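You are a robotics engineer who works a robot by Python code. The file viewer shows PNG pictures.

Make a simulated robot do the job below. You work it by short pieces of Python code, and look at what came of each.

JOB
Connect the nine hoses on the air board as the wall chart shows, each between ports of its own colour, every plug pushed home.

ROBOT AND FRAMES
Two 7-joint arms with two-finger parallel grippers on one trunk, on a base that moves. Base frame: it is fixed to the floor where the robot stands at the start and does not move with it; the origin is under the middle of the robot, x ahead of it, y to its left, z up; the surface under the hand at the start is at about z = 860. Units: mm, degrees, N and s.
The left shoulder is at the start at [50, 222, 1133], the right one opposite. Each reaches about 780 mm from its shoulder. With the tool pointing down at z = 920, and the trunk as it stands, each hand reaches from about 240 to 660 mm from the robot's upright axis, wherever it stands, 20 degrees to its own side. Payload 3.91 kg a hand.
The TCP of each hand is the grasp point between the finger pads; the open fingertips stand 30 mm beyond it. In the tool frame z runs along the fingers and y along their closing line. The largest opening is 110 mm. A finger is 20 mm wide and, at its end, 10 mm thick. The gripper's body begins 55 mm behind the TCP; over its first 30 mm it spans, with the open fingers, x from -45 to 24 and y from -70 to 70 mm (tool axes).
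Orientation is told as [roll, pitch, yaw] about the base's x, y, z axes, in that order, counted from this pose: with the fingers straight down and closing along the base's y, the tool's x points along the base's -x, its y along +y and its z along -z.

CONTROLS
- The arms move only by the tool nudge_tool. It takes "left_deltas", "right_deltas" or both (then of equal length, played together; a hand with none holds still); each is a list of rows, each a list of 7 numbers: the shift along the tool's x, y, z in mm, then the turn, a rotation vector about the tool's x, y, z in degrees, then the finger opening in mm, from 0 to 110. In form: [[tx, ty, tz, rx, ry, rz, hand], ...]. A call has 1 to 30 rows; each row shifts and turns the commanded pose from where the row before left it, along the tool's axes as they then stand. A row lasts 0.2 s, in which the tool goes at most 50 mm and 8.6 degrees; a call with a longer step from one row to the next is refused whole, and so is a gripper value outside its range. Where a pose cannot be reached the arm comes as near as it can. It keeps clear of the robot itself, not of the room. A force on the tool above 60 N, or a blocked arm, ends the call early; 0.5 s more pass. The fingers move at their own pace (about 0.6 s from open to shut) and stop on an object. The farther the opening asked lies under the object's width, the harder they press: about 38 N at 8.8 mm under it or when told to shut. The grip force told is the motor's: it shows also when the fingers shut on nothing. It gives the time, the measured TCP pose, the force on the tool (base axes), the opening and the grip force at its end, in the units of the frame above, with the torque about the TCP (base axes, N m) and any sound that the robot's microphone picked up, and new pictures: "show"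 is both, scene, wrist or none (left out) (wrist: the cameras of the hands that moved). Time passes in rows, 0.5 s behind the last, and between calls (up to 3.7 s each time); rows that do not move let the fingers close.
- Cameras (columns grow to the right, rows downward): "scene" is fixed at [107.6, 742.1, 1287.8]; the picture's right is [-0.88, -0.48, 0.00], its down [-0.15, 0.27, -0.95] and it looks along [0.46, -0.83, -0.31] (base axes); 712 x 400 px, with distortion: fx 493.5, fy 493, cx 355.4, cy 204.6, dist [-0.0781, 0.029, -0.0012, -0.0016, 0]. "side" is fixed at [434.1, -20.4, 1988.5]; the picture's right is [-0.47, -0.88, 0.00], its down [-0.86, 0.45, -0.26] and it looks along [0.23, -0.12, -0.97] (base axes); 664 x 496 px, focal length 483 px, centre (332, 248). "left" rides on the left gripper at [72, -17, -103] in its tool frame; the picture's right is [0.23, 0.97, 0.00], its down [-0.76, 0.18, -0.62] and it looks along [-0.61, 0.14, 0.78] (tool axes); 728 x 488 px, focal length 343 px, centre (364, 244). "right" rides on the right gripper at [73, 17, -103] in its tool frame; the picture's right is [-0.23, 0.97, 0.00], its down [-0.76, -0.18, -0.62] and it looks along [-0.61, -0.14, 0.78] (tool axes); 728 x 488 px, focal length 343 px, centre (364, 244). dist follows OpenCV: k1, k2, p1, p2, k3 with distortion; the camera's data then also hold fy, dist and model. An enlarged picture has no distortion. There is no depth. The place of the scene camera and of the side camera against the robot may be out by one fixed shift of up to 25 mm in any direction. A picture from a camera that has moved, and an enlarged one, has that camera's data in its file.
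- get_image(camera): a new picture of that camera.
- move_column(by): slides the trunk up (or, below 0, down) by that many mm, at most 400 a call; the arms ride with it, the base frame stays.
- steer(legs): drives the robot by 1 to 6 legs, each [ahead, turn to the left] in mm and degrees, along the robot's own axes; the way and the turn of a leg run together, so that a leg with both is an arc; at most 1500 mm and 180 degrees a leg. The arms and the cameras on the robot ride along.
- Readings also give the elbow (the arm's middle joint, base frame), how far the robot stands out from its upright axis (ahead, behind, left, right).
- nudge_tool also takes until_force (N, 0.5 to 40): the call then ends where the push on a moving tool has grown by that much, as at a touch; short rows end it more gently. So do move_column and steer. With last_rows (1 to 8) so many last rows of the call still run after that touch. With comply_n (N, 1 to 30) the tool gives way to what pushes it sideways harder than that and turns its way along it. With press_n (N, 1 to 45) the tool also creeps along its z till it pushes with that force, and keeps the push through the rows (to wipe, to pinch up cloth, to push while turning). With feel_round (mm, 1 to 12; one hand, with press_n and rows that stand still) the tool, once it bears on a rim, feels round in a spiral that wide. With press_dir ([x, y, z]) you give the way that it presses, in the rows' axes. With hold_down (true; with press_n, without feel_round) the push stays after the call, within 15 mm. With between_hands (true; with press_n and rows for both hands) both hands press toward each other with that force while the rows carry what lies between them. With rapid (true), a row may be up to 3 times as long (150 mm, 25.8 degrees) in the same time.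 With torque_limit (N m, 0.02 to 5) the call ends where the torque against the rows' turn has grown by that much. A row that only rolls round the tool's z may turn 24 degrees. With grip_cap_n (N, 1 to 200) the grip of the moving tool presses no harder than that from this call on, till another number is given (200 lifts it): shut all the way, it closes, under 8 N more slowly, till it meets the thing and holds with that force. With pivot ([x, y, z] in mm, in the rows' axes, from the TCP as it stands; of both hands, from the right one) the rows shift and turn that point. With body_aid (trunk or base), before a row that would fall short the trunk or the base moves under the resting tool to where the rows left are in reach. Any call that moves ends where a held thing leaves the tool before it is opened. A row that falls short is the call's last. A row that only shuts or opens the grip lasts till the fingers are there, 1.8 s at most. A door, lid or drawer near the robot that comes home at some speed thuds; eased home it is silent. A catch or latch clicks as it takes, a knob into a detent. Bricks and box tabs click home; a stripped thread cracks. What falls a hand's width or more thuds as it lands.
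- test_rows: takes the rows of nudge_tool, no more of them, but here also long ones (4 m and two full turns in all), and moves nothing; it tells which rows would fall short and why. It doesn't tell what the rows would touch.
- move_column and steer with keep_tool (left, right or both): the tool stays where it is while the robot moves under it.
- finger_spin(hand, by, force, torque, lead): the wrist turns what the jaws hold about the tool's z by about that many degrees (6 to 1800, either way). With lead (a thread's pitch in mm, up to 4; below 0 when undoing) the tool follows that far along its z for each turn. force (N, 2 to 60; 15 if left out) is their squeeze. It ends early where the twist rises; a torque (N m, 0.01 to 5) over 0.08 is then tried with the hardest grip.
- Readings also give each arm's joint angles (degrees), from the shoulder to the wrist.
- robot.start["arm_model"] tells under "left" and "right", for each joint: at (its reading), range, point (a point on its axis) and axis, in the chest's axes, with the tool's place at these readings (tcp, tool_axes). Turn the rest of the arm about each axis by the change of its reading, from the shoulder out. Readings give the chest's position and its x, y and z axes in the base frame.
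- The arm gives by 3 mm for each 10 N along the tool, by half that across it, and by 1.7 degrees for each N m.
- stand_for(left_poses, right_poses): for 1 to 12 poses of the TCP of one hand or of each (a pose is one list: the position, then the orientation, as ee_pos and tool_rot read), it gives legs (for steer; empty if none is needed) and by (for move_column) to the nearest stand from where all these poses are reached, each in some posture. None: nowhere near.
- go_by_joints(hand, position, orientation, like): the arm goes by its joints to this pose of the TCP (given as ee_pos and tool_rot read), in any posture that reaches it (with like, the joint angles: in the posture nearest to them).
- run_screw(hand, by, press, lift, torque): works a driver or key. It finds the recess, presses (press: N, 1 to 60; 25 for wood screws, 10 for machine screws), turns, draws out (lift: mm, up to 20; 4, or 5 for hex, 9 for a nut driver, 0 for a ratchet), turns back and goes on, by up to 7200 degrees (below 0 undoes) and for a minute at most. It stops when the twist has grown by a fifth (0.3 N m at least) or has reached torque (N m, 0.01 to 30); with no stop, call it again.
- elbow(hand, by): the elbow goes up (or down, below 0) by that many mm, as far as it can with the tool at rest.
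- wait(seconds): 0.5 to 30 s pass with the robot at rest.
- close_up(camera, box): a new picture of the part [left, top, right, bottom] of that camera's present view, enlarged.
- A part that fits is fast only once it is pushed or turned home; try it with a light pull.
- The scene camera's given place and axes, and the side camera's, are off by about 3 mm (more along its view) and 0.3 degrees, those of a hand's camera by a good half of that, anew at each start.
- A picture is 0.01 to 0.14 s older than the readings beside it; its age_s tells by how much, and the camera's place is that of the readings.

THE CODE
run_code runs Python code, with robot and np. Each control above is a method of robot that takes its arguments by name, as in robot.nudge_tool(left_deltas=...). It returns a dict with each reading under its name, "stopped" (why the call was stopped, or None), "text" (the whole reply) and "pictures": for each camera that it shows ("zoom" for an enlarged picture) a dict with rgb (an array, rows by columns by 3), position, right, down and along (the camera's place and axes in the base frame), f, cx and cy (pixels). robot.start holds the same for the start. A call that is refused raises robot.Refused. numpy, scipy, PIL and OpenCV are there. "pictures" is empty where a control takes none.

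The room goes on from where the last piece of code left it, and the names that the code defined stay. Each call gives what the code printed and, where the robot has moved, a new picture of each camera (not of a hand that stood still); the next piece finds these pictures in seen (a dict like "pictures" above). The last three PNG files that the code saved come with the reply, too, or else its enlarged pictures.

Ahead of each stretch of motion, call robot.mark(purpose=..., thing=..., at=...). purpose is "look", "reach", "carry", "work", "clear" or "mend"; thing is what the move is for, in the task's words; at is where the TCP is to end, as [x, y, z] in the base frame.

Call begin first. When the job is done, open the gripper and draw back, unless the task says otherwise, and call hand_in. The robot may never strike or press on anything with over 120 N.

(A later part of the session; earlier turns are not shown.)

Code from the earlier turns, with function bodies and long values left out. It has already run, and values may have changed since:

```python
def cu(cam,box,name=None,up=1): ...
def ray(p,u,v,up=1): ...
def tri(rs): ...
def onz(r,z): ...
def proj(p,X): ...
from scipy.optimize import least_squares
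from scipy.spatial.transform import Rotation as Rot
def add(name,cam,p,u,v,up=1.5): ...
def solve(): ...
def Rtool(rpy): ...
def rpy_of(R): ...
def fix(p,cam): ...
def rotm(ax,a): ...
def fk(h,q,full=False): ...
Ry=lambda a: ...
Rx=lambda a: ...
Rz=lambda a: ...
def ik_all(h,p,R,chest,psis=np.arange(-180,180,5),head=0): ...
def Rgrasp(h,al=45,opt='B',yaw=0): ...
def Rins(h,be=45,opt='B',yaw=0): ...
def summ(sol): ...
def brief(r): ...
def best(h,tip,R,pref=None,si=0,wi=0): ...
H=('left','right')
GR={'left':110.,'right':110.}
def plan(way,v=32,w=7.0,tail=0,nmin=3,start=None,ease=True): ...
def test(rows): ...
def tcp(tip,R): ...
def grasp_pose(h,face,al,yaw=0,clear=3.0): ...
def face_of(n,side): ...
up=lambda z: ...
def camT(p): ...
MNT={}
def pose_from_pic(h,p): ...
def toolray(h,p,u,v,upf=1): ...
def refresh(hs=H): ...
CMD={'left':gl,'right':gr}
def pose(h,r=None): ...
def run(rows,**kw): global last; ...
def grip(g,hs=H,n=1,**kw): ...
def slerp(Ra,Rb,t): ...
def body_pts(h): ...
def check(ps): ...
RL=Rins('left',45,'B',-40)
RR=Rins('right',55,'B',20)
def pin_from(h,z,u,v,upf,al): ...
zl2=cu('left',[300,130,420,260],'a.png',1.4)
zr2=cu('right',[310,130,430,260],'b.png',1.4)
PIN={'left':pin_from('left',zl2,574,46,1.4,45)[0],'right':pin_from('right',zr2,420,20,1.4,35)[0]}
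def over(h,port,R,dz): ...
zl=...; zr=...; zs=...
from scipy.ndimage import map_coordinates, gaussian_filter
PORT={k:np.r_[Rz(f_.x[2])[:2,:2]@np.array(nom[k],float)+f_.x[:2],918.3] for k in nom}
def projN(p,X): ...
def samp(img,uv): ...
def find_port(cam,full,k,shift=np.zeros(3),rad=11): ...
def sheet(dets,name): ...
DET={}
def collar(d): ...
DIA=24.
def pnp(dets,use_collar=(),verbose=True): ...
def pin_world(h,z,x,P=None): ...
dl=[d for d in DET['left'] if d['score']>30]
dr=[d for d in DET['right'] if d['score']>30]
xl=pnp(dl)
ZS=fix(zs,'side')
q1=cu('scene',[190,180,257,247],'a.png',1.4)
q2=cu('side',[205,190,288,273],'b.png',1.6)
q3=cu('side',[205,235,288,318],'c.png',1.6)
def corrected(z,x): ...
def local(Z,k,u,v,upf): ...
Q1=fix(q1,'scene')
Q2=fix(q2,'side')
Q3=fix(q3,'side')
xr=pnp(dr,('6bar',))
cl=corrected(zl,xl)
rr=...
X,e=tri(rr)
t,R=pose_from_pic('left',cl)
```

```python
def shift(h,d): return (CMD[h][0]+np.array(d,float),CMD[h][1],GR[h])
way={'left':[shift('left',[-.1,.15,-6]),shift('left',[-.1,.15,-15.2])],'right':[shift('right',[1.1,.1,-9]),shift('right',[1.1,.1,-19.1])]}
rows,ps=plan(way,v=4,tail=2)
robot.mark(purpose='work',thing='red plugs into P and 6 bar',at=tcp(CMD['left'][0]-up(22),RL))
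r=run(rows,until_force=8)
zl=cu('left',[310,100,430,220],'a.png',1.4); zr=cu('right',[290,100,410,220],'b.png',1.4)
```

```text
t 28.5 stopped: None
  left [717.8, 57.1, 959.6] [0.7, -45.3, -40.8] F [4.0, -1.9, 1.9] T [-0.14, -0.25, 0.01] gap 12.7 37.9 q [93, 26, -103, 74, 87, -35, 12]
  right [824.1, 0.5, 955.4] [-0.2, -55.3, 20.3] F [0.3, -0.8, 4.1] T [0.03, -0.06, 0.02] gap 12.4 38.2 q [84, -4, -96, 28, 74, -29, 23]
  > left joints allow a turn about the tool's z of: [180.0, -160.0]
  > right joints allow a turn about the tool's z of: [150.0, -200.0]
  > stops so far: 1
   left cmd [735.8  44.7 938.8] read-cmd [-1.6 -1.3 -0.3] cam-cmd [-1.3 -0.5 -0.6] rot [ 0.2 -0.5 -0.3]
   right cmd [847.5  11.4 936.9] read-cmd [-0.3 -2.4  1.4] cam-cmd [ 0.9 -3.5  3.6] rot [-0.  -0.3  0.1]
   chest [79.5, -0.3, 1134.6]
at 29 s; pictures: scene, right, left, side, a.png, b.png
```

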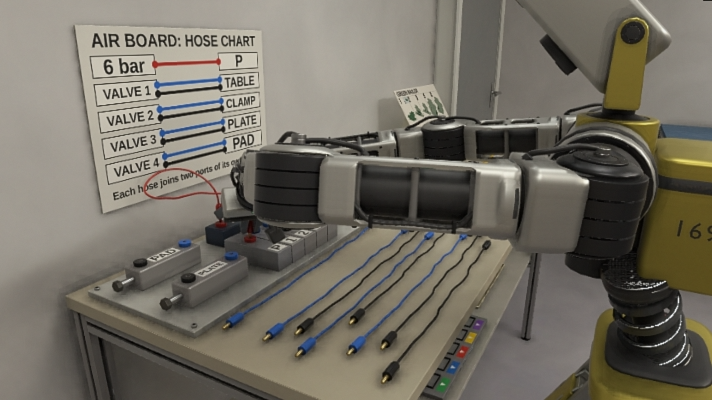

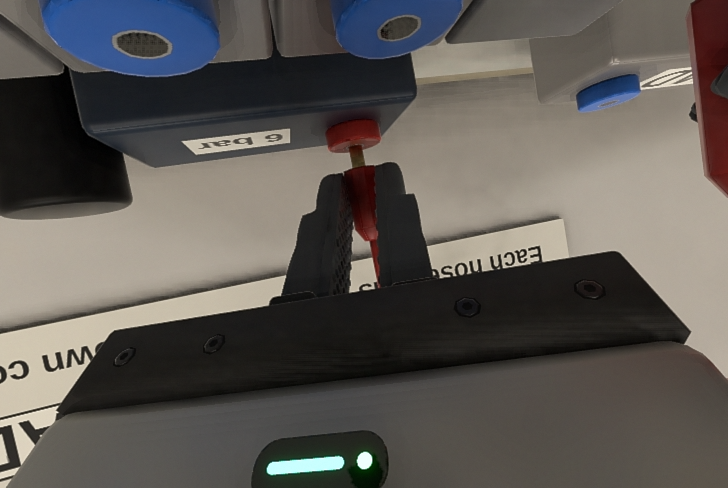

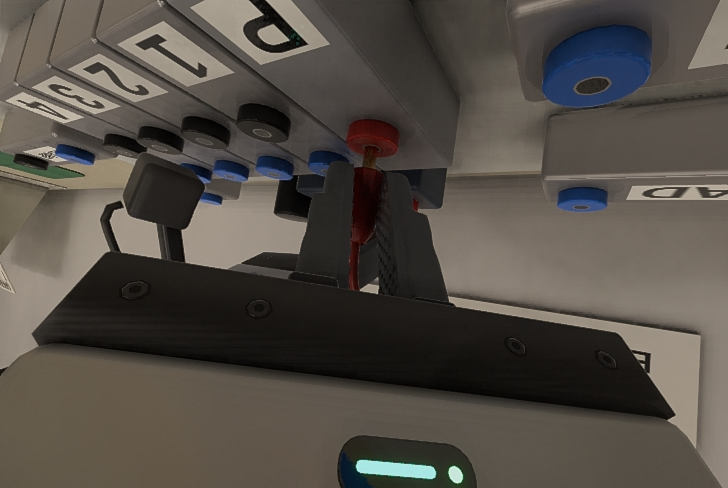

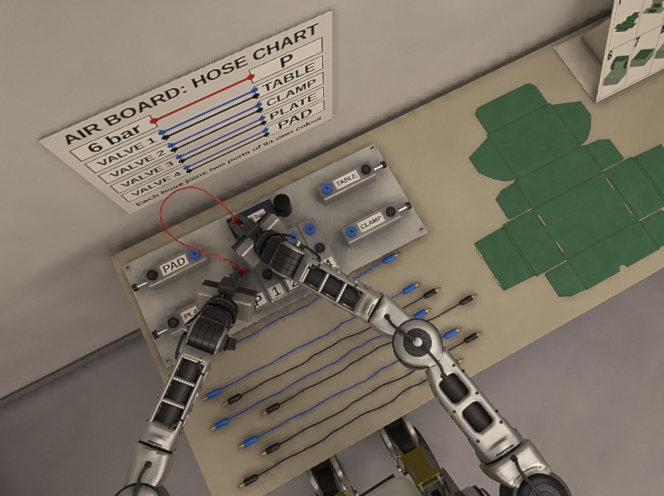

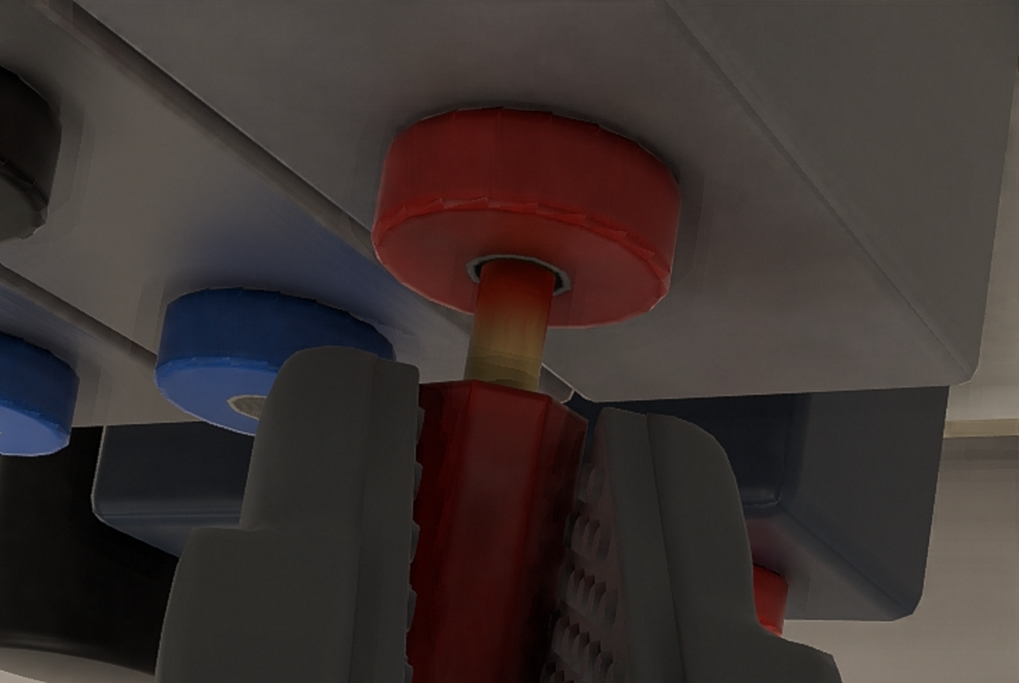

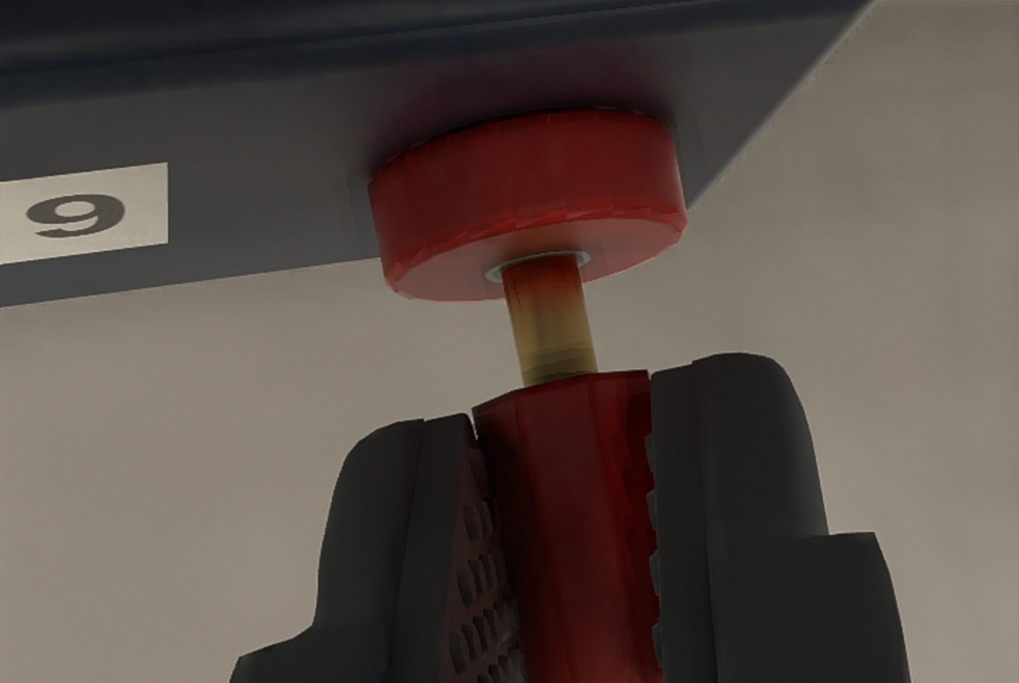

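```python
def fwd(h):
    z=CMD[h][1][:,2].copy(); z[2]=0; return z/np.linalg.norm(z)
way={'left':[shift('left',fwd('left')*1.0-up(5)),shift('left',fwd('left')*1.5-up(12))],'right':[shift('right',-up(5)),shift('right',fwd('right')*.5-up(12))]}
rows,ps=plan(way,v=3,tail=2)
r=run(rows,until_force=25)
zl=cu('left',[310,110,430,230],'a.png',1.4); zr=cu('right',[290,110,410,230],'b.png',1.4)
```

```text
t 30.3 stopped: None
  left [717.9, 57.0, 953.7] [0.9, -45.5, -41.0] F [1.0, 0.8, 8.3] T [-0.07, -0.16, 0.04] gap 12.7 38.4 q [92, 26, -103, 73, 86, -34, 12]
  right [825.1, -0.3, 950.5] [-0.6, -55.3, 20.5] F [-6.3, -3.8, 11.7] T [-0.11, 0.01, -0.05] gap 12.4 37.9 q [83, -5, -96, 25, 74, -28, 22]
  > left joints allow a turn about the tool's z of: [180.0, -160.0]
  > right joints allow a turn about the tool's z of: [150.0, -190.0]
  > stops so far: 1
   left cmd [736.9  43.8 926.8] read-cmd [-2.6 -0.4  5.9] cam-cmd [-2.1 -1.1  5. ] rot [ 0.2 -0.8 -0.4]
   right cmd [848.   11.5 924.9] read-cmd [ 0.3 -3.5  8.5] cam-cmd [-0.5 -4.7  8.7] rot [-0.2 -0.4  0. ]
   chest [78.3, -0.8, 1133.1]
at 30 s; pictures: scene, right, left, side, a.png, b.png
```

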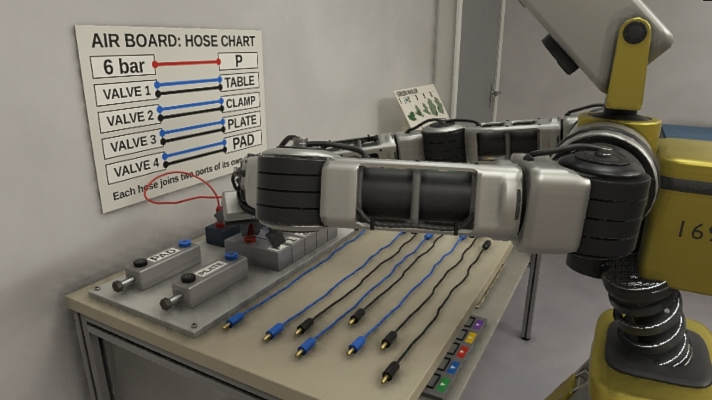

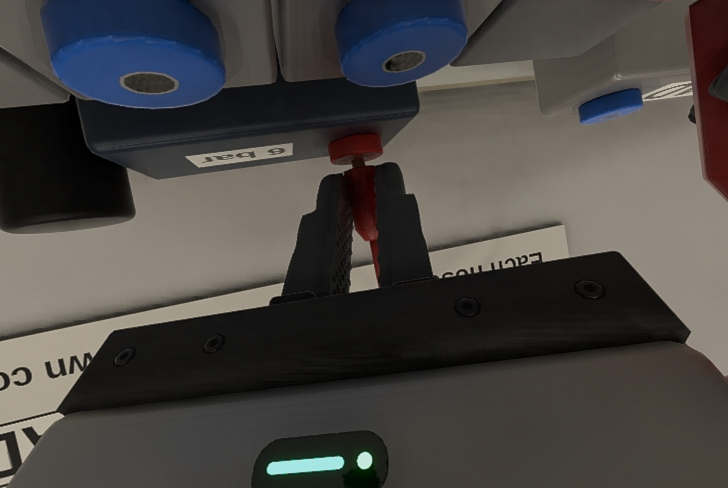

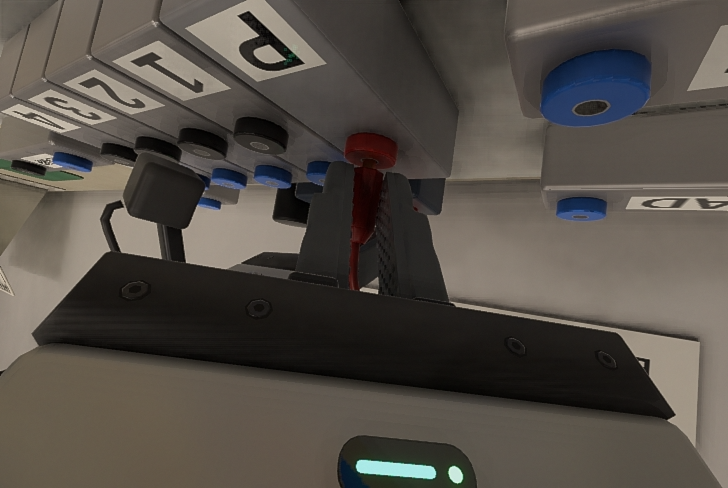

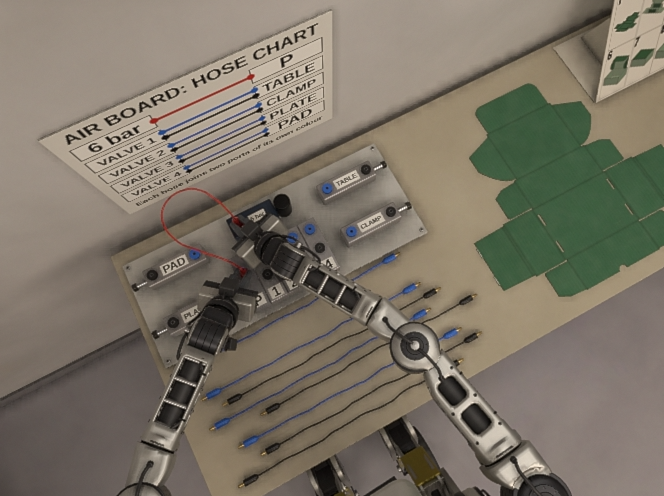

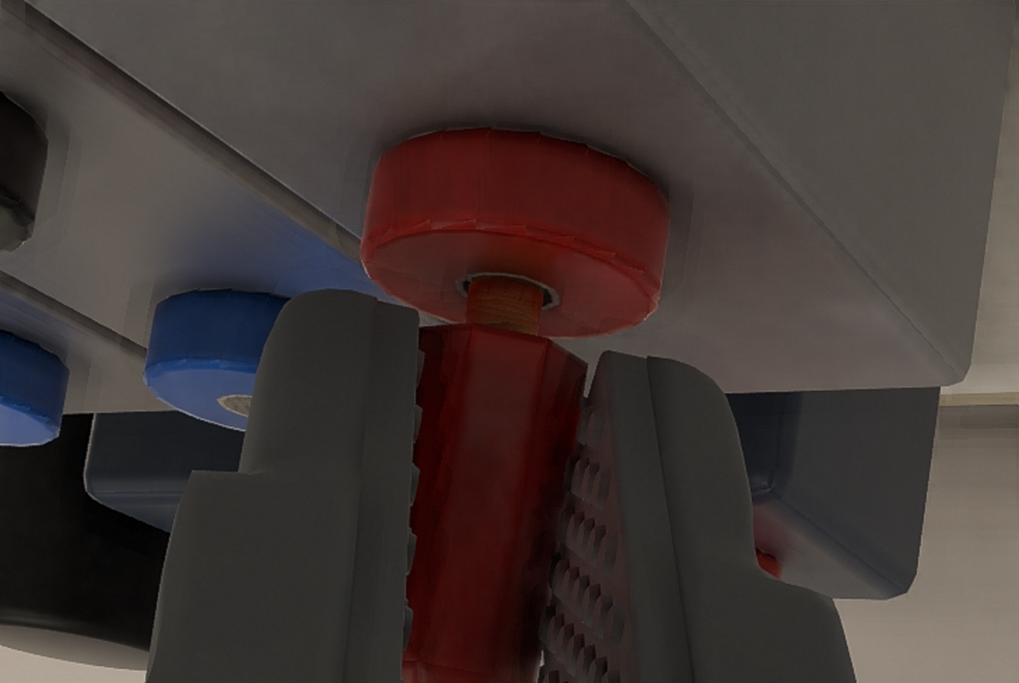

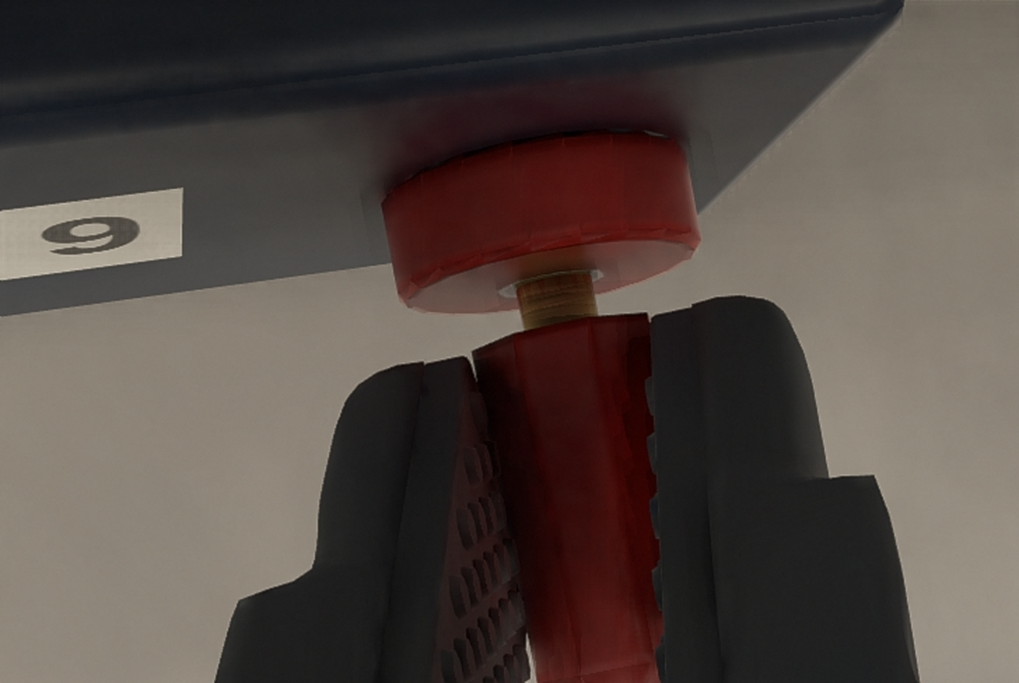

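```python
way={'left':[shift('left',fwd('left')*0.2-up(9))],'right':[shift('right',-fwd('right')*1.3-up(9))]}
rows,ps=plan(way,v=3,tail=3)
r=run(rows,until_force=20)
zl=cu('left',[310,110,430,230],'a.png',1.4); zr=cu('right',[290,110,410,230],'b.png',1.4)
print(r['text'])
```

```text
t 32.1 stopped: None
  left [717.2, 57.1, 947.8] [0.9, -46.0, -40.7] F [2.1, 2.1, 12.7] T [-0.15, -0.14, 0.03] gap 12.7 37.9 q [91, 26, -103, 73, 86, -33, 12]
  right [824.2, -0.1, 945.0] [-0.3, -56.2, 20.4] F [-4.7, -4.9, 17.7] T [0.05, -0.18, -0.04] gap 12.4 37.9 q [82, -5, -96, 25, 73, -27, 22]
  > left joints allow a turn about the tool's z of: [180.0, -160.0]
  > right joints allow a turn about the tool's z of: [150.0, -190.0]
  > heard: snap, snap
  > stops so far: 1
   left cmd [737.1  43.6 917.8] read-cmd [-3.2 -0.2  9.2] cam-cmd [-2.7  0.  10.5] rot [-0.2 -1.2 -0.1]
   right cmd [846.8  11.1 915.9] read-cmd [ 0.8 -2.6 12.4] cam-cmd [ 1.1 -3.2 15.1] rot [ 0.3 -1.2  0.2]
   chest [77.7, -0.6, 1133.7]
time_s: 32.1
left_ee_pos: [717.2, 57.1, 947.8]
left_tool_rot: [0.9, -46.0, -40.7]
left_wrist_force: [2.1, 2.1, 12.7]
left_mean force: [1.72, 1.64, 12.8]
left_wrist_torque: [-0.15, -0.14, 0.03]
left_finger_gap: 12.7
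left_finger_force: 37.9
left_joint angles: [91.1, 26.2, -103.1, 73.2, 85.8, -33.0, 11.6]
left_elbow: [406.9, 333.9, 1134.1]
right_ee_pos: [824.2, -0.1, 945.0]
right_tool_rot: [-0.3, -56.2, 20.4]
right_wrist_force: [-4.7, -4.9, 17.7]
right_mean force: [-4.96, -4.06, 17.44]
right_wrist_torque: [0.05, -0.18, -0.04]
right_finger_gap: 12.4
right_finger_force: 37.9
right_joint angles: [82.5, -4.8, -95.9, 25.0, 72.8, -26.6, 22.5]
right_elbow: [420.6, -177.0, 1092.7]
left joints allow a turn about the tool's z of: [180.0, -160.0]
right joints allow a turn about the tool's z of: [150.0, -190.0]
trunk travel left (down, up): [-375.0, 107.0]
robot x, y, heading: [79.9, -2.0, 0.1]
stands out: [778.0, 293.0, 405.0, 293.0]
chest position: [77.7, -0.6, 1133.7]
chest axes: [[1.0, -0.0016, 0.0039], [0.0015, 1.0, 0.0004], [-0.0039, -0.0004, 1.0]]
heard: snap, snap
stops so far: 1
at 32 s; pictures: scene, right, left, side, a.png, b.png
```

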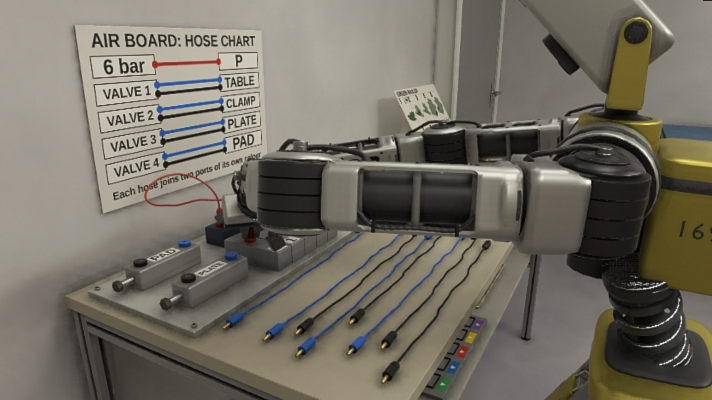

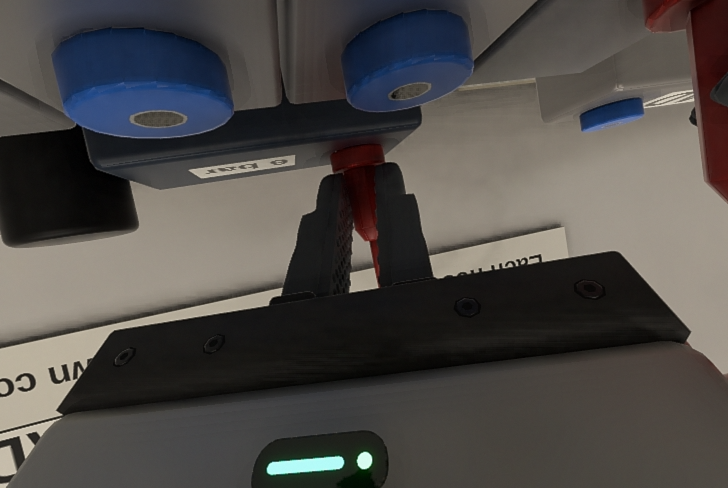

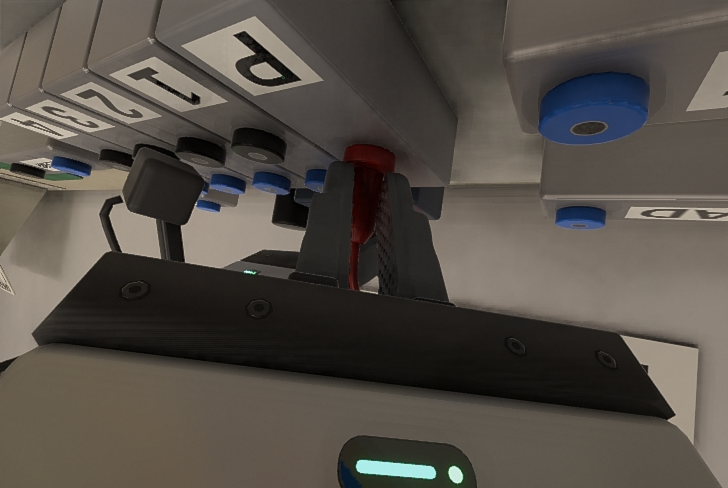

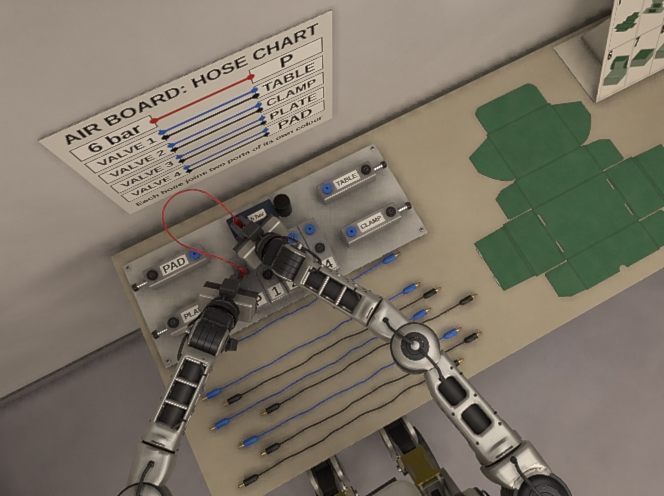

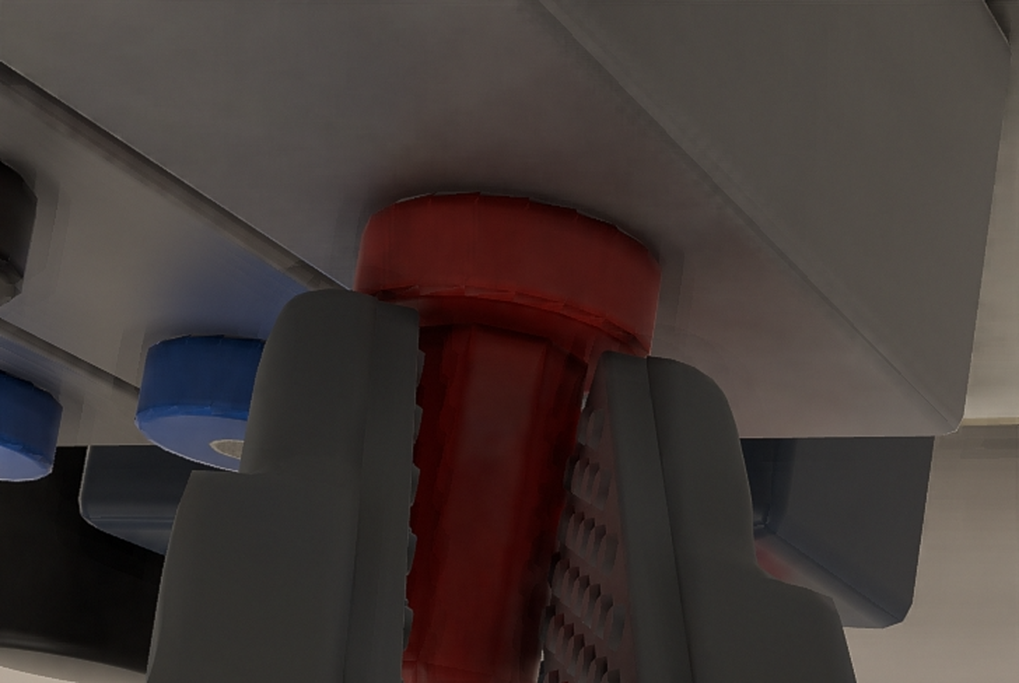

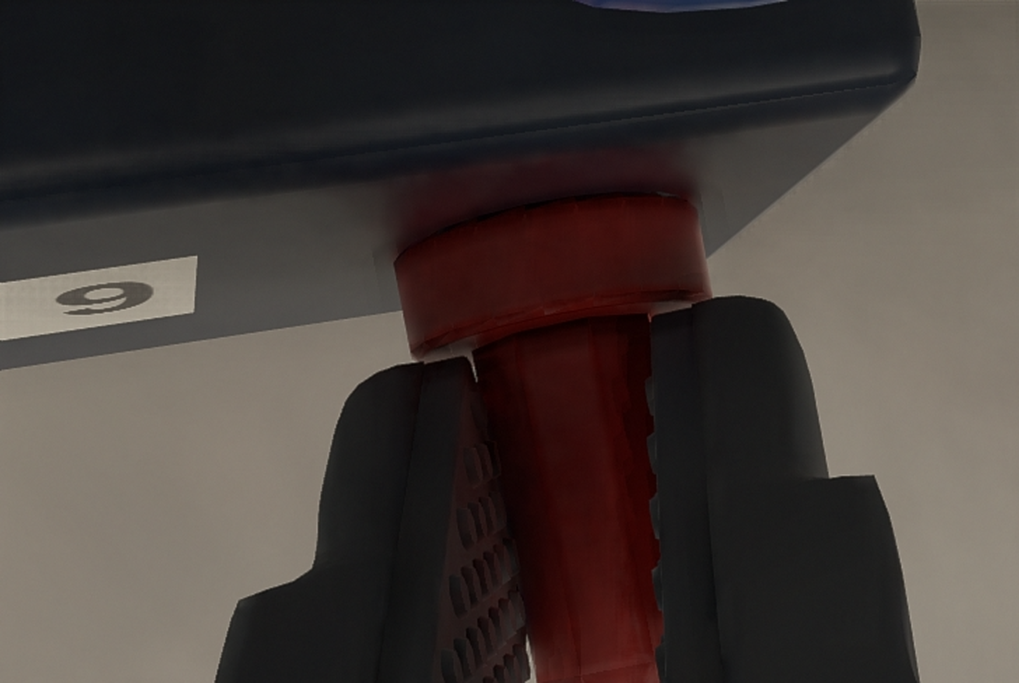

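```python
way={'left':[(np.array([736.6,44.1,934.3]),RL,0)],'right':[(np.array([847.0,11.2,932.6]),RR,0)]}
rows,ps=plan(way,v=8,tail=3)
r=run(rows); print(r['left_mean force'],r['right_mean force'])
zl=cu('left',[310,110,430,230],'a.png',1.0); zr=cu('right',[290,110,410,230],'b.png',1.0)
```

```text
t 33.6 stopped: None
  left [718.4, 57.0, 948.5] [0.2, -44.1, -40.6] F [0.4, -2.4, -5.7] T [-0.03, 0.04, -0.02] gap 12.7 38.1 q [93, 26, -104, 73, 89, -35, 10]
  right [824.2, -0.2, 945.5] [-0.2, -54.4, 20.2] F [0.8, -0.4, -8.9] T [-0.09, 0.15, -0.01] gap 12.4 38.3 q [85, -4, -100, 27, 77, -28, 23]
  > left joints allow a turn about the tool's z of: [180.0, -160.0]
  > right joints allow a turn about the tool's z of: [150.0, -200.0]
  > stops so far: 1
   left cmd [736.6  44.1 934.3] read-cmd [-2.3 -0.6 -7.3] cam-cmd [-0.7 -0.4 -6.6] rot [ 0.7  0.6 -0.5]
   right cmd [847.   11.2 932.6] read-cmd [ 0.1 -3.1 -4.6] cam-cmd [ 0.7 -3.6 -2.6] rot [-0.3  0.5  0. ]
   chest [82.1, -1.0, 1131.2]
[0.67, -3.41, -6.81] [0.81, -0.93, -7.08]
at 34 s; pictures: scene, side, a.png, b.png
```

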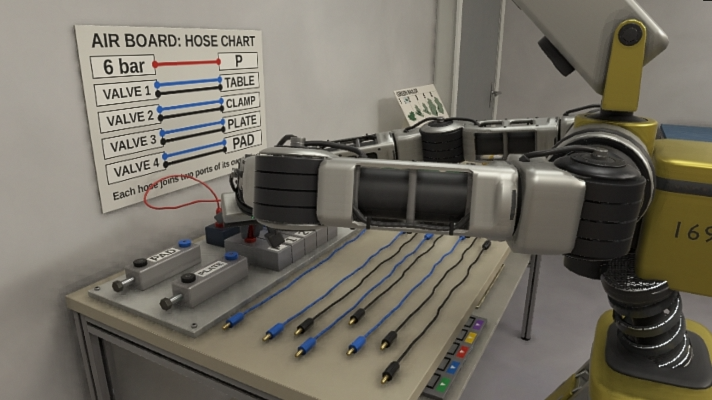

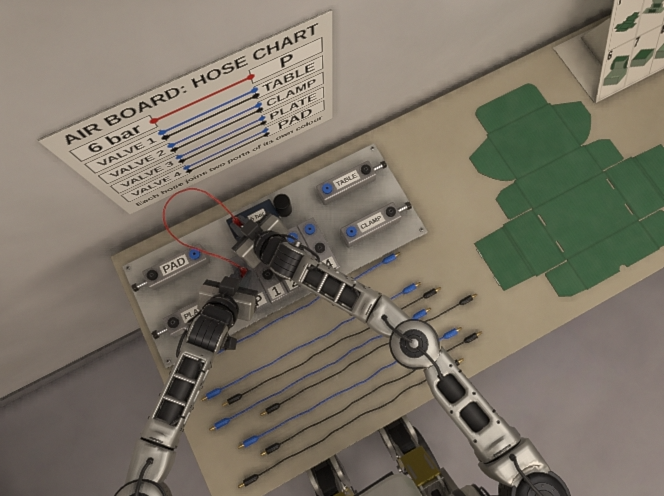

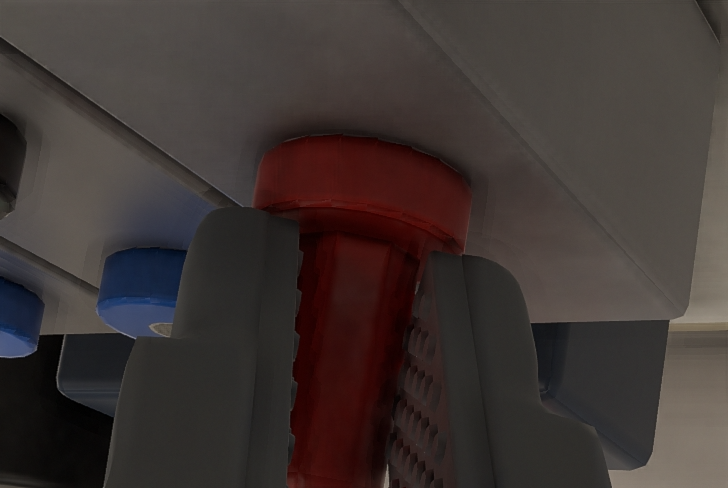

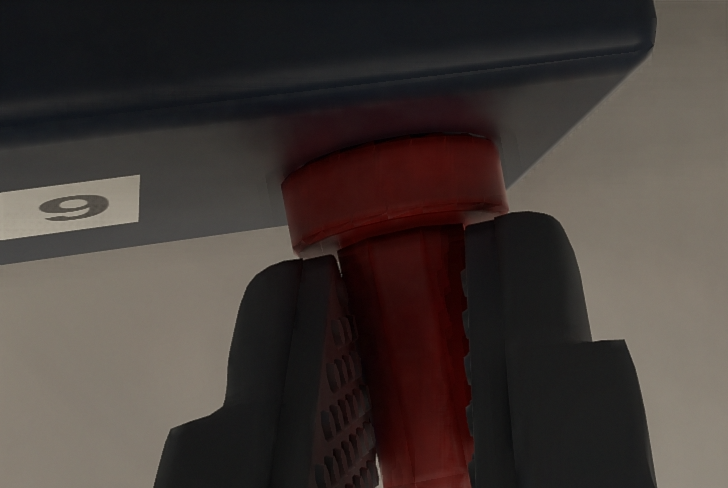

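```python
OFFG={'left':np.array([-2.,0.7,-1.8]),'right':np.array([-0.7,0.4,-0.1])}
def gpose(h,n,al=45,yaw=0):
    tip,R=grasp_pose(h,face_of(n,'L' if h=='left' else 'R'),al,yaw,clear=3.5); return tip-OFFG[h],R
def back_way(h,g,pre,gap=22,back=55,zmid=985,ex=np.zeros(3)):
    tip,R=CMD[h]; w1=tip-R[:,2]*back; end=g[0]+up(pre)
    mid=w1*.45+end*.55+ex; mid[2]=zmid
    return [(w1,R,26),(mid,slerp(R,g[1],.6),gap),(end+up(28),g[1],gap),(end,g[1],gap)]
def opening(rows,gap=26,dz=0):
    out={}
    for k,v in rows.items(): out[k]=[[0,0,0,0,0,0,gap]]+v
    return out
g={h:gpose(h,1) for h in H}; g['right']=(g['right'][0]+[-2.5,0,0],g['right'][1]); print(g['left'][0],g['right'][0])
GR['left']=GR['right']=26
way={'left':back_way('left',g['left'],20),'right':back_way('right',g['right'],20,gap=24,ex=np.array([-10,0,0]))}
rows,ps=plan(way); check(ps); rows=opening(rows); t_=test(rows)
for a,b in zip(ps['left'],ps['right']): print(a[0],b[0])
```

```text
[612.4 235.1 868.2] [ 618.  -274.6  866.5]
hand-hand min 25 ; span [115, 119, 127, 139, 153, 170, 189, 210, 231, 254, 278, 303, 329, 363, 401, 439, 472, 497, 509, 509, 509]
TEST 22 rows: every row is in reach
[728.3  50.6 946.1] [835.6   7.8 941.9]
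[713.3  62.5 967.1] [814.9   0.8 958.6]
[701.6  75.9 974.8] [794.9 -10.8 966.8]
[694.2  86.4 977.2] [780.4 -22.6 970.7]
[688.1  96.  979.2] [767.5 -35.6 974.1]
[682.9 104.9 980.8] [756.  -49.6 977. ]
[678.4 113.3 982.2] [745.5 -64.4 979.4]
[674.4 121.4 983.2] [735.8 -79.8 981.4]
[670.6 129.5 984. ] [726.4 -95.7 982.8]
[666.7 137.7 984.5] [ 717.1 -112.   983.9]
[662.4 146.3 984.8] [ 707.5 -128.4  984.6]
[657.6 155.6 985. ] [ 697.3 -144.9  985. ]
[651.7 166.  984.5] [ 686.  -162.   984.5]
[644.2 179.1 980.8] [ 672.5 -183.4  980.7]
[635.9 193.7 973.9] [ 657.9 -207.2  973.5]
[627.7 208.2 963.9] [ 643.7 -230.8  963.3]
[620.4 221.  951.4] [ 631.4 -251.6  950.4]
[615.  230.4 936.7] [ 622.4 -267.   935.3]
[612.5 234.9 920. ] [ 618.2 -274.3  918.4]
[612.4 235.1 899.3] [ 618.  -274.6  897.5]
[612.4 235.1 888.2] [ 618.  -274.6  886.5]
at 34 s; pictures: scene, side
```

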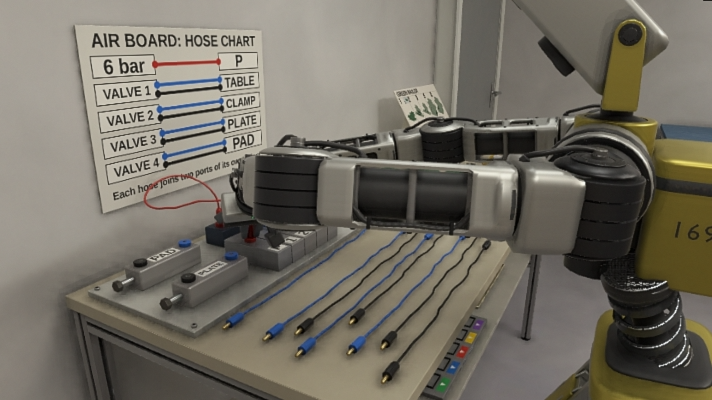

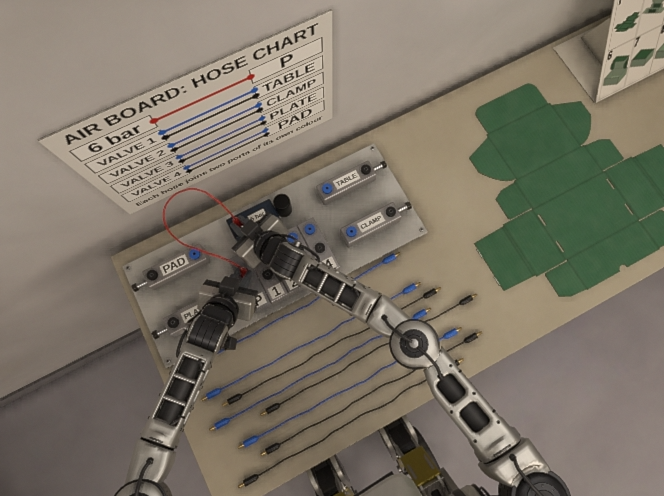

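```python
def gaps(ps):
    o=[]
    for i in range(len(ps['left'])):
        W={h:(ps[h][i][0]-30*ps[h][i][1][:,2])+body_pts(h)@ps[h][i][1].T for h in H}
        o.append(int(np.linalg.norm(W['left'][:,None]-W['right'][None],axis=2).min()))
    return o
print(gaps(ps))
tipR,R_=CMD['right']; tipL,RL_=CMD['left']
wr=back_way('right',g['right'],20,gap=24); wr[0]=(wr[0][0]+[4,-14,0],R_,26); wr[1]=(np.array([705,-190,985.]),slerp(R_,g['right'][1],.5),24)
wl=back_way('left',g['left'],20); wl[1]=(np.array([645,190,985.]),slerp(RL_,g['left'][1],.5),22)
rows,ps=plan({'left':wl,'right':wr}); print(gaps(ps)); rows=opening(rows); t_=test(rows)
if 'every row' in t_['text'] and min(gaps(ps))>=25:
    robot.mark(purpose='clear',thing='red hose',at=tcp(*wl[0][:2]))
    r=run({k:v[:3] for k,v in rows.items()}) if False else None
    robot.mark(purpose='reach',thing='blue hose for valve 1 and TABLE',at=tcp(*g['left']))
    r=run(rows)
    zl=cu('left',[270,130,450,290],'a.png',1.4); zr=cu('right',[270,130,450,290],'b.png',1.4)
```

```text
[25, 29, 52, 77, 87, 97, 107, 119, 130, 140, 145, 131, 120, 116, 115, 115, 113, 106, 88, 82, 82]
[26, 38, 70, 108, 136, 163, 189, 214, 236, 251, 254, 236, 219, 202, 181, 160, 137, 114, 88, 82, 82]
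TEST 22 rows: every row is in reach
t 39.1 stopped: None
  left [612.2, 212.9, 908.3] [0.0, 45.7, -90.0] F [-0.1, 0.9, 1.0] T [0.0, 0.01, 0.04] gap 22.7 0.0 q [100, 10, -127, 67, 86, -98, -37]
  right [617.3, -255.2, 907.0] [0.0, 45.0, 89.9] F [1.0, 0.5, 0.5] T [0.02, 0.02, -0.01] gap 24.6 0.0 q [100, 15, -128, 69, 83, -96, -40]
  > left joints allow a turn about the tool's z of: [130.0, -210.0]
  > right joints allow a turn about the tool's z of: [210.0, -130.0]
  > stops so far: 1
   left cmd [612.4 235.1 888.2] read-cmd [-0.2 -0.7 -0.8] cam-cmd [-0.2 -2.   0.7] rot [ 0.7 -0.   0. ]
   right cmd [ 618.  -274.6  886.5] read-cmd [-0.8 -1.8 -0.7] cam-cmd [ 0.  -0.6 -0.3] rot [ 0.  -0.  -0.1]
   chest [80.5, 0.4, 1131.4]
at 39 s; pictures: scene, right, left, side, a.png, b.png
```

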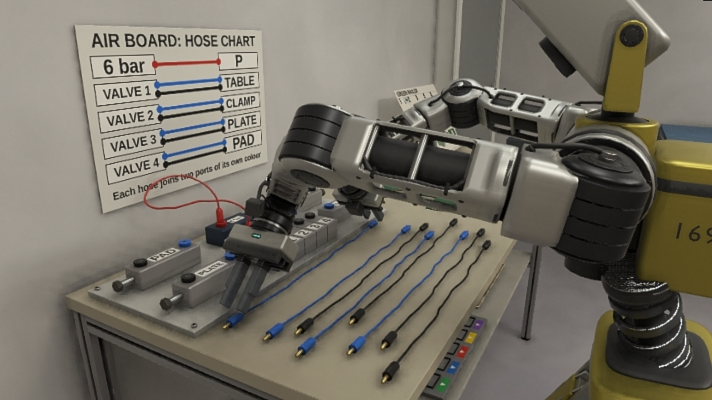

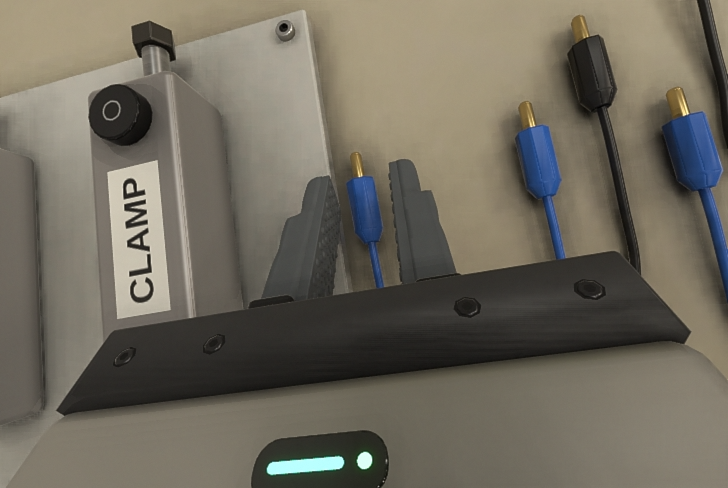

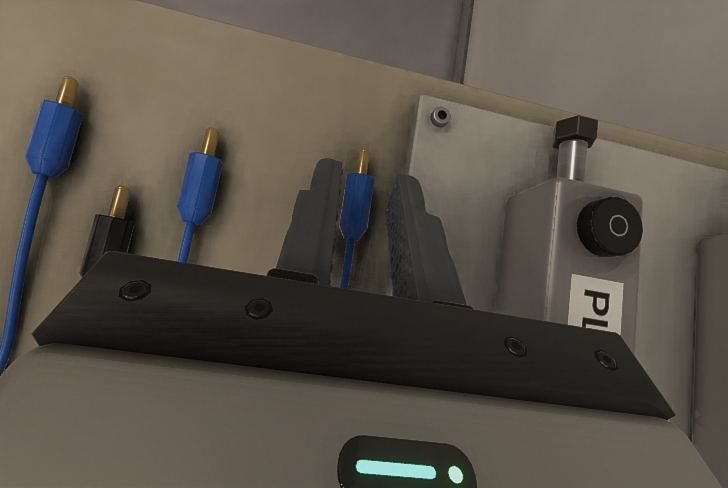

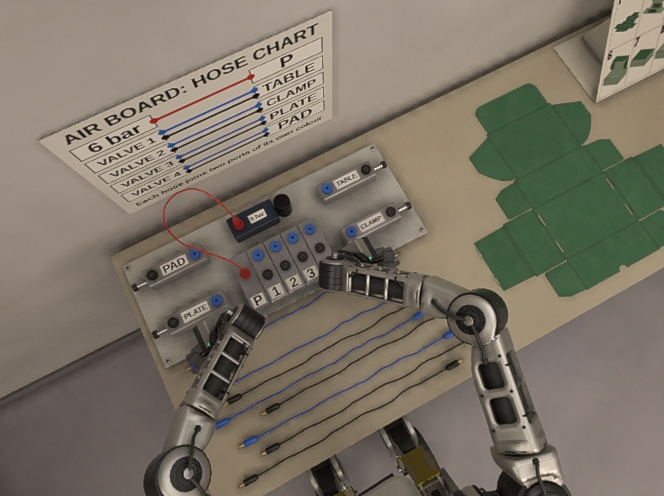

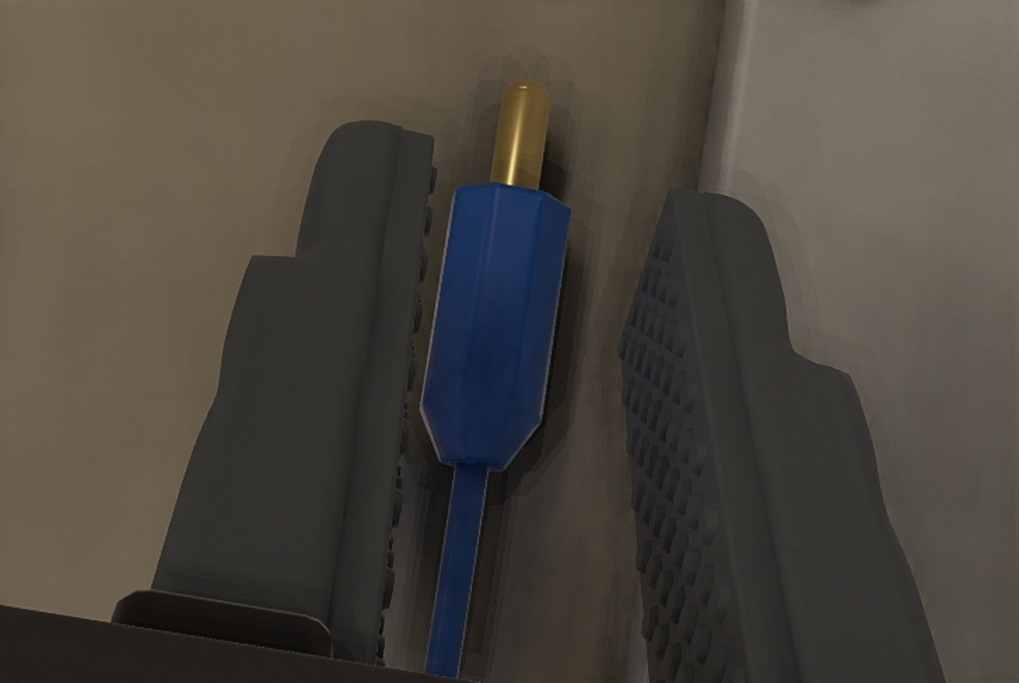

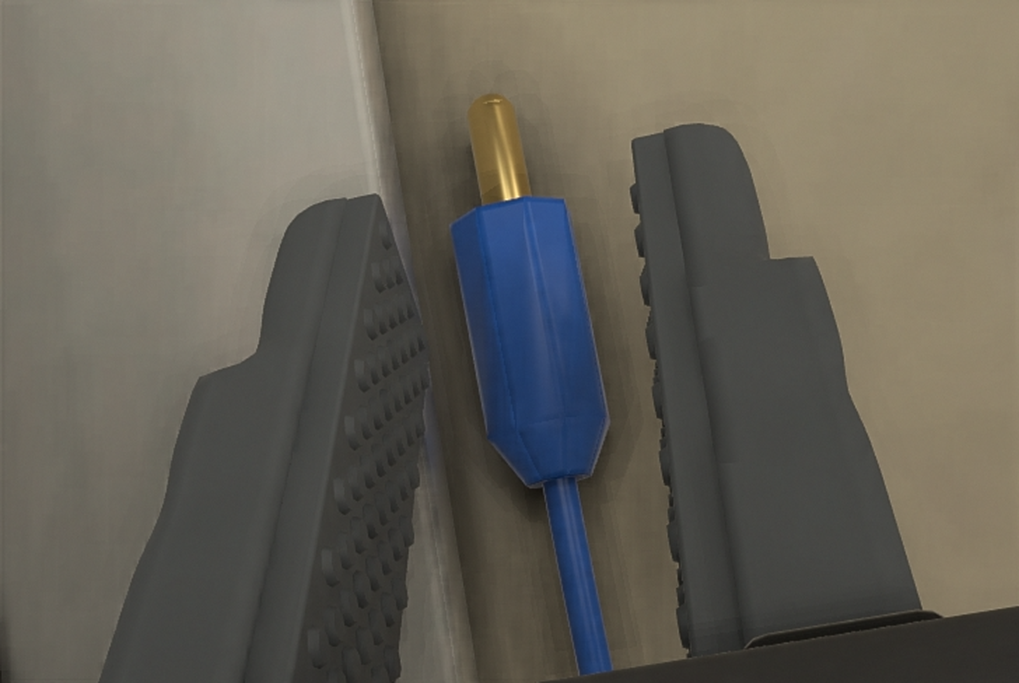

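```python
def cmdcam(h,z):
    tip,R=CMD[h]; t=tip-30*R[:,2]; Rc=R@MNT[h][1]
    return dict(z,position=t+R@MNT[h][0],right=Rc[:,0],down=Rc[:,1],along=Rc[:,2])
DL={'left':-2.2,'right':-1.7}   # plug axis against the tip centre at 45 degrees, finger on the table
def plug_cmd(h,z,tipuv,rearuv,gz,upf=1.4):
    Z=cmdcam(h,z); a=onz(ray(Z,*tipuv,upf),gz+DL[h]); b=onz(ray(Z,*rearuv,upf),gz+DL[h]); d=a-b; L=np.linalg.norm(d); d/=L
    yaw=np.degrees(np.arctan2(-d[0],d[1]) if h=='left' else np.arctan2(d[0],-d[1])); face=a-14*d
    print(h,'face',face,'yaw %.1f len %.1f'%(yaw,L)); return face,yaw
fl=plug_cmd('left',zl,(526,81),(471,465),g['left'][0][2]); fr=plug_cmd('right',zr,(490,94),(561,479),g['right'][0][2])
print('board L',onz(ray(cmdcam('left',zl),728,60,1.4),870),'R',onz(ray(cmdcam('right',zr),367,130,1.4),868.5),onz(ray(cmdcam('right',zr),388,130,1.4),859),onz(ray(cmdcam('right',zr),462,640,1.4),868.5))
u1=cu('side',[140,170,280,290],'a.png',1.3); u2=cu('scene',[130,155,280,250],'b.png',1.3)
```

```text
left face [611.4 248.  866. ] yaw 1.5 len 46.8
right face [ 621.3 -287.3  864.8] yaw 0.9 len 47.6
board L [634.2 268.4 870. ] R [ 636.3 -298.8  868.5] [ 635.7 -302.   859. ] [ 634.6 -237.2  868.5]
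at 39 s; pictures: a.png, b.png
```

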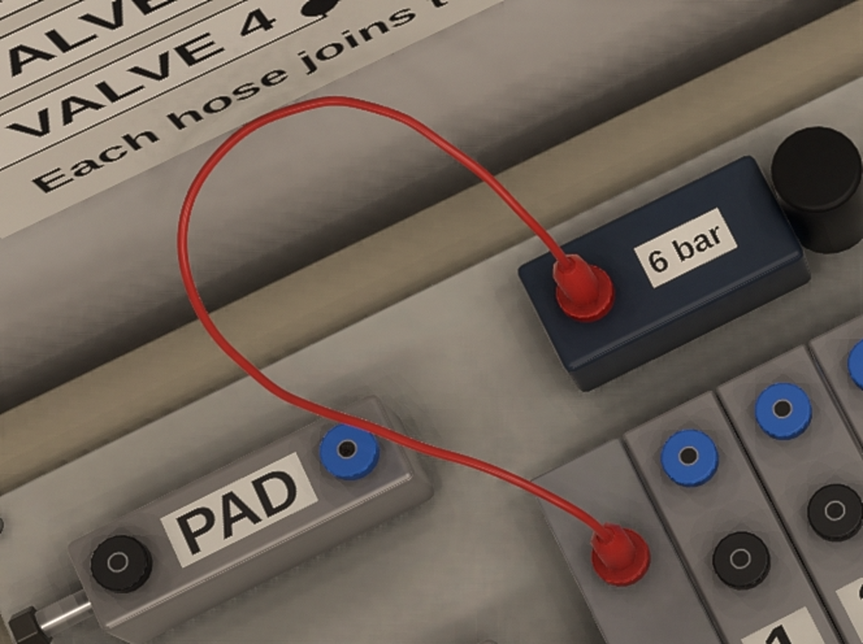

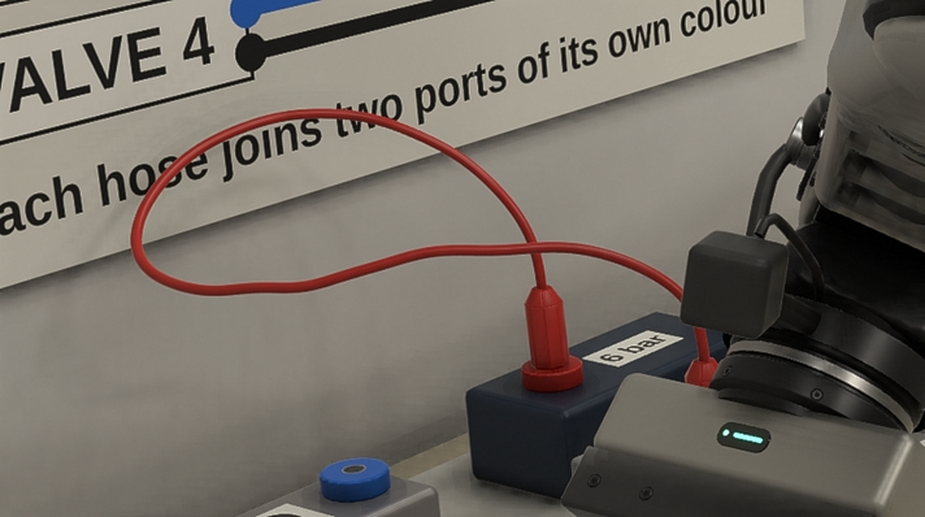

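```python
RLg=Rgrasp('left',45,'B',1.0); RRg=Rgrasp('right',45,'B',0.5)
way={'left':[(np.array([610.4,237.4,z]),RLg,22) for z in(879,874,870.5,868.0)],
     'right':[(np.array(p),RRg,24) for p in([619.5,-276.7,876.3],[611.5,-276.7,876.0],[607.5,-276.7,871.5],[606.5,-276.7,866.3])]}
rows,ps=plan(way,v=5,tail=2)
for a in ps['right']: print(a[0],end=' ')
r=run(rows,until_force=12); print(r.get('left_mean force'),r.get('right_mean force'))
zl=cu('left',[270,130,450,290],'a.png',1.4); zr=cu('right',[270,130,450,290],'b.png',1.4)
```

```text
[ 618.6 -275.1  884.1] [ 619.3 -276.   879.9] [ 619.5 -276.7  876.3] [ 615.  -276.7  876.1] [ 610.3 -276.7  875.5] [ 607.5 -276.7  871.5] [ 606.6 -276.7  868. ] [ 606.5 -276.7  866.3] t 41.1 stopped: stopped in row 7 (right hand): the force on the tool changed by as much as was asked; the commanded pose now lies on the row's line, as far along as the tool got
  left [609.2, 217.8, 891.5] [-0.2, 45.6, -89.2] F [0.3, 0.4, 0.0] T [0.0, 0.04, 0.01] gap 22.7 0.1 q [97, 10, -128, 66, 85, -97, -36]
  right [610.1, -256.9, 898.2] [-1.7, 45.4, 89.3] F [0.7, 0.6, 0.7] T [-0.02, -0.07, 0.02] gap 24.7 0.1 q [100, 16, -129, 72, 82, -94, -36]
  > left joints allow a turn about the tool's z of: [130.0, -210.0]
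  > right joints allow a turn about the tool's z of: [210.0, -130.0]
  > stops so far: 1
  > stopped in row 7 (right hand): the force on the tool changed by as much as was asked; the commanded pose now lies on the row's line, as far along as the tool got
   left cmd [610.4 237.4 868. ] read-cmd [-1.6  1.8  2.5] cam-cmd [-0.3  1.3  4. ] rot [ 0.6  0.2 -0.1]
   right cmd [ 606.5 -276.7  866.3] read-cmd [ 4.2 -1.6 10.8] cam-cmd [ 4.5 -1.3 11.2] rot [-0.4 -1.2  0. ]
   chest [79.8, 0.3, 1132.2]
None None
at 41 s; pictures: scene, right, left, side, a.png, b.png
```

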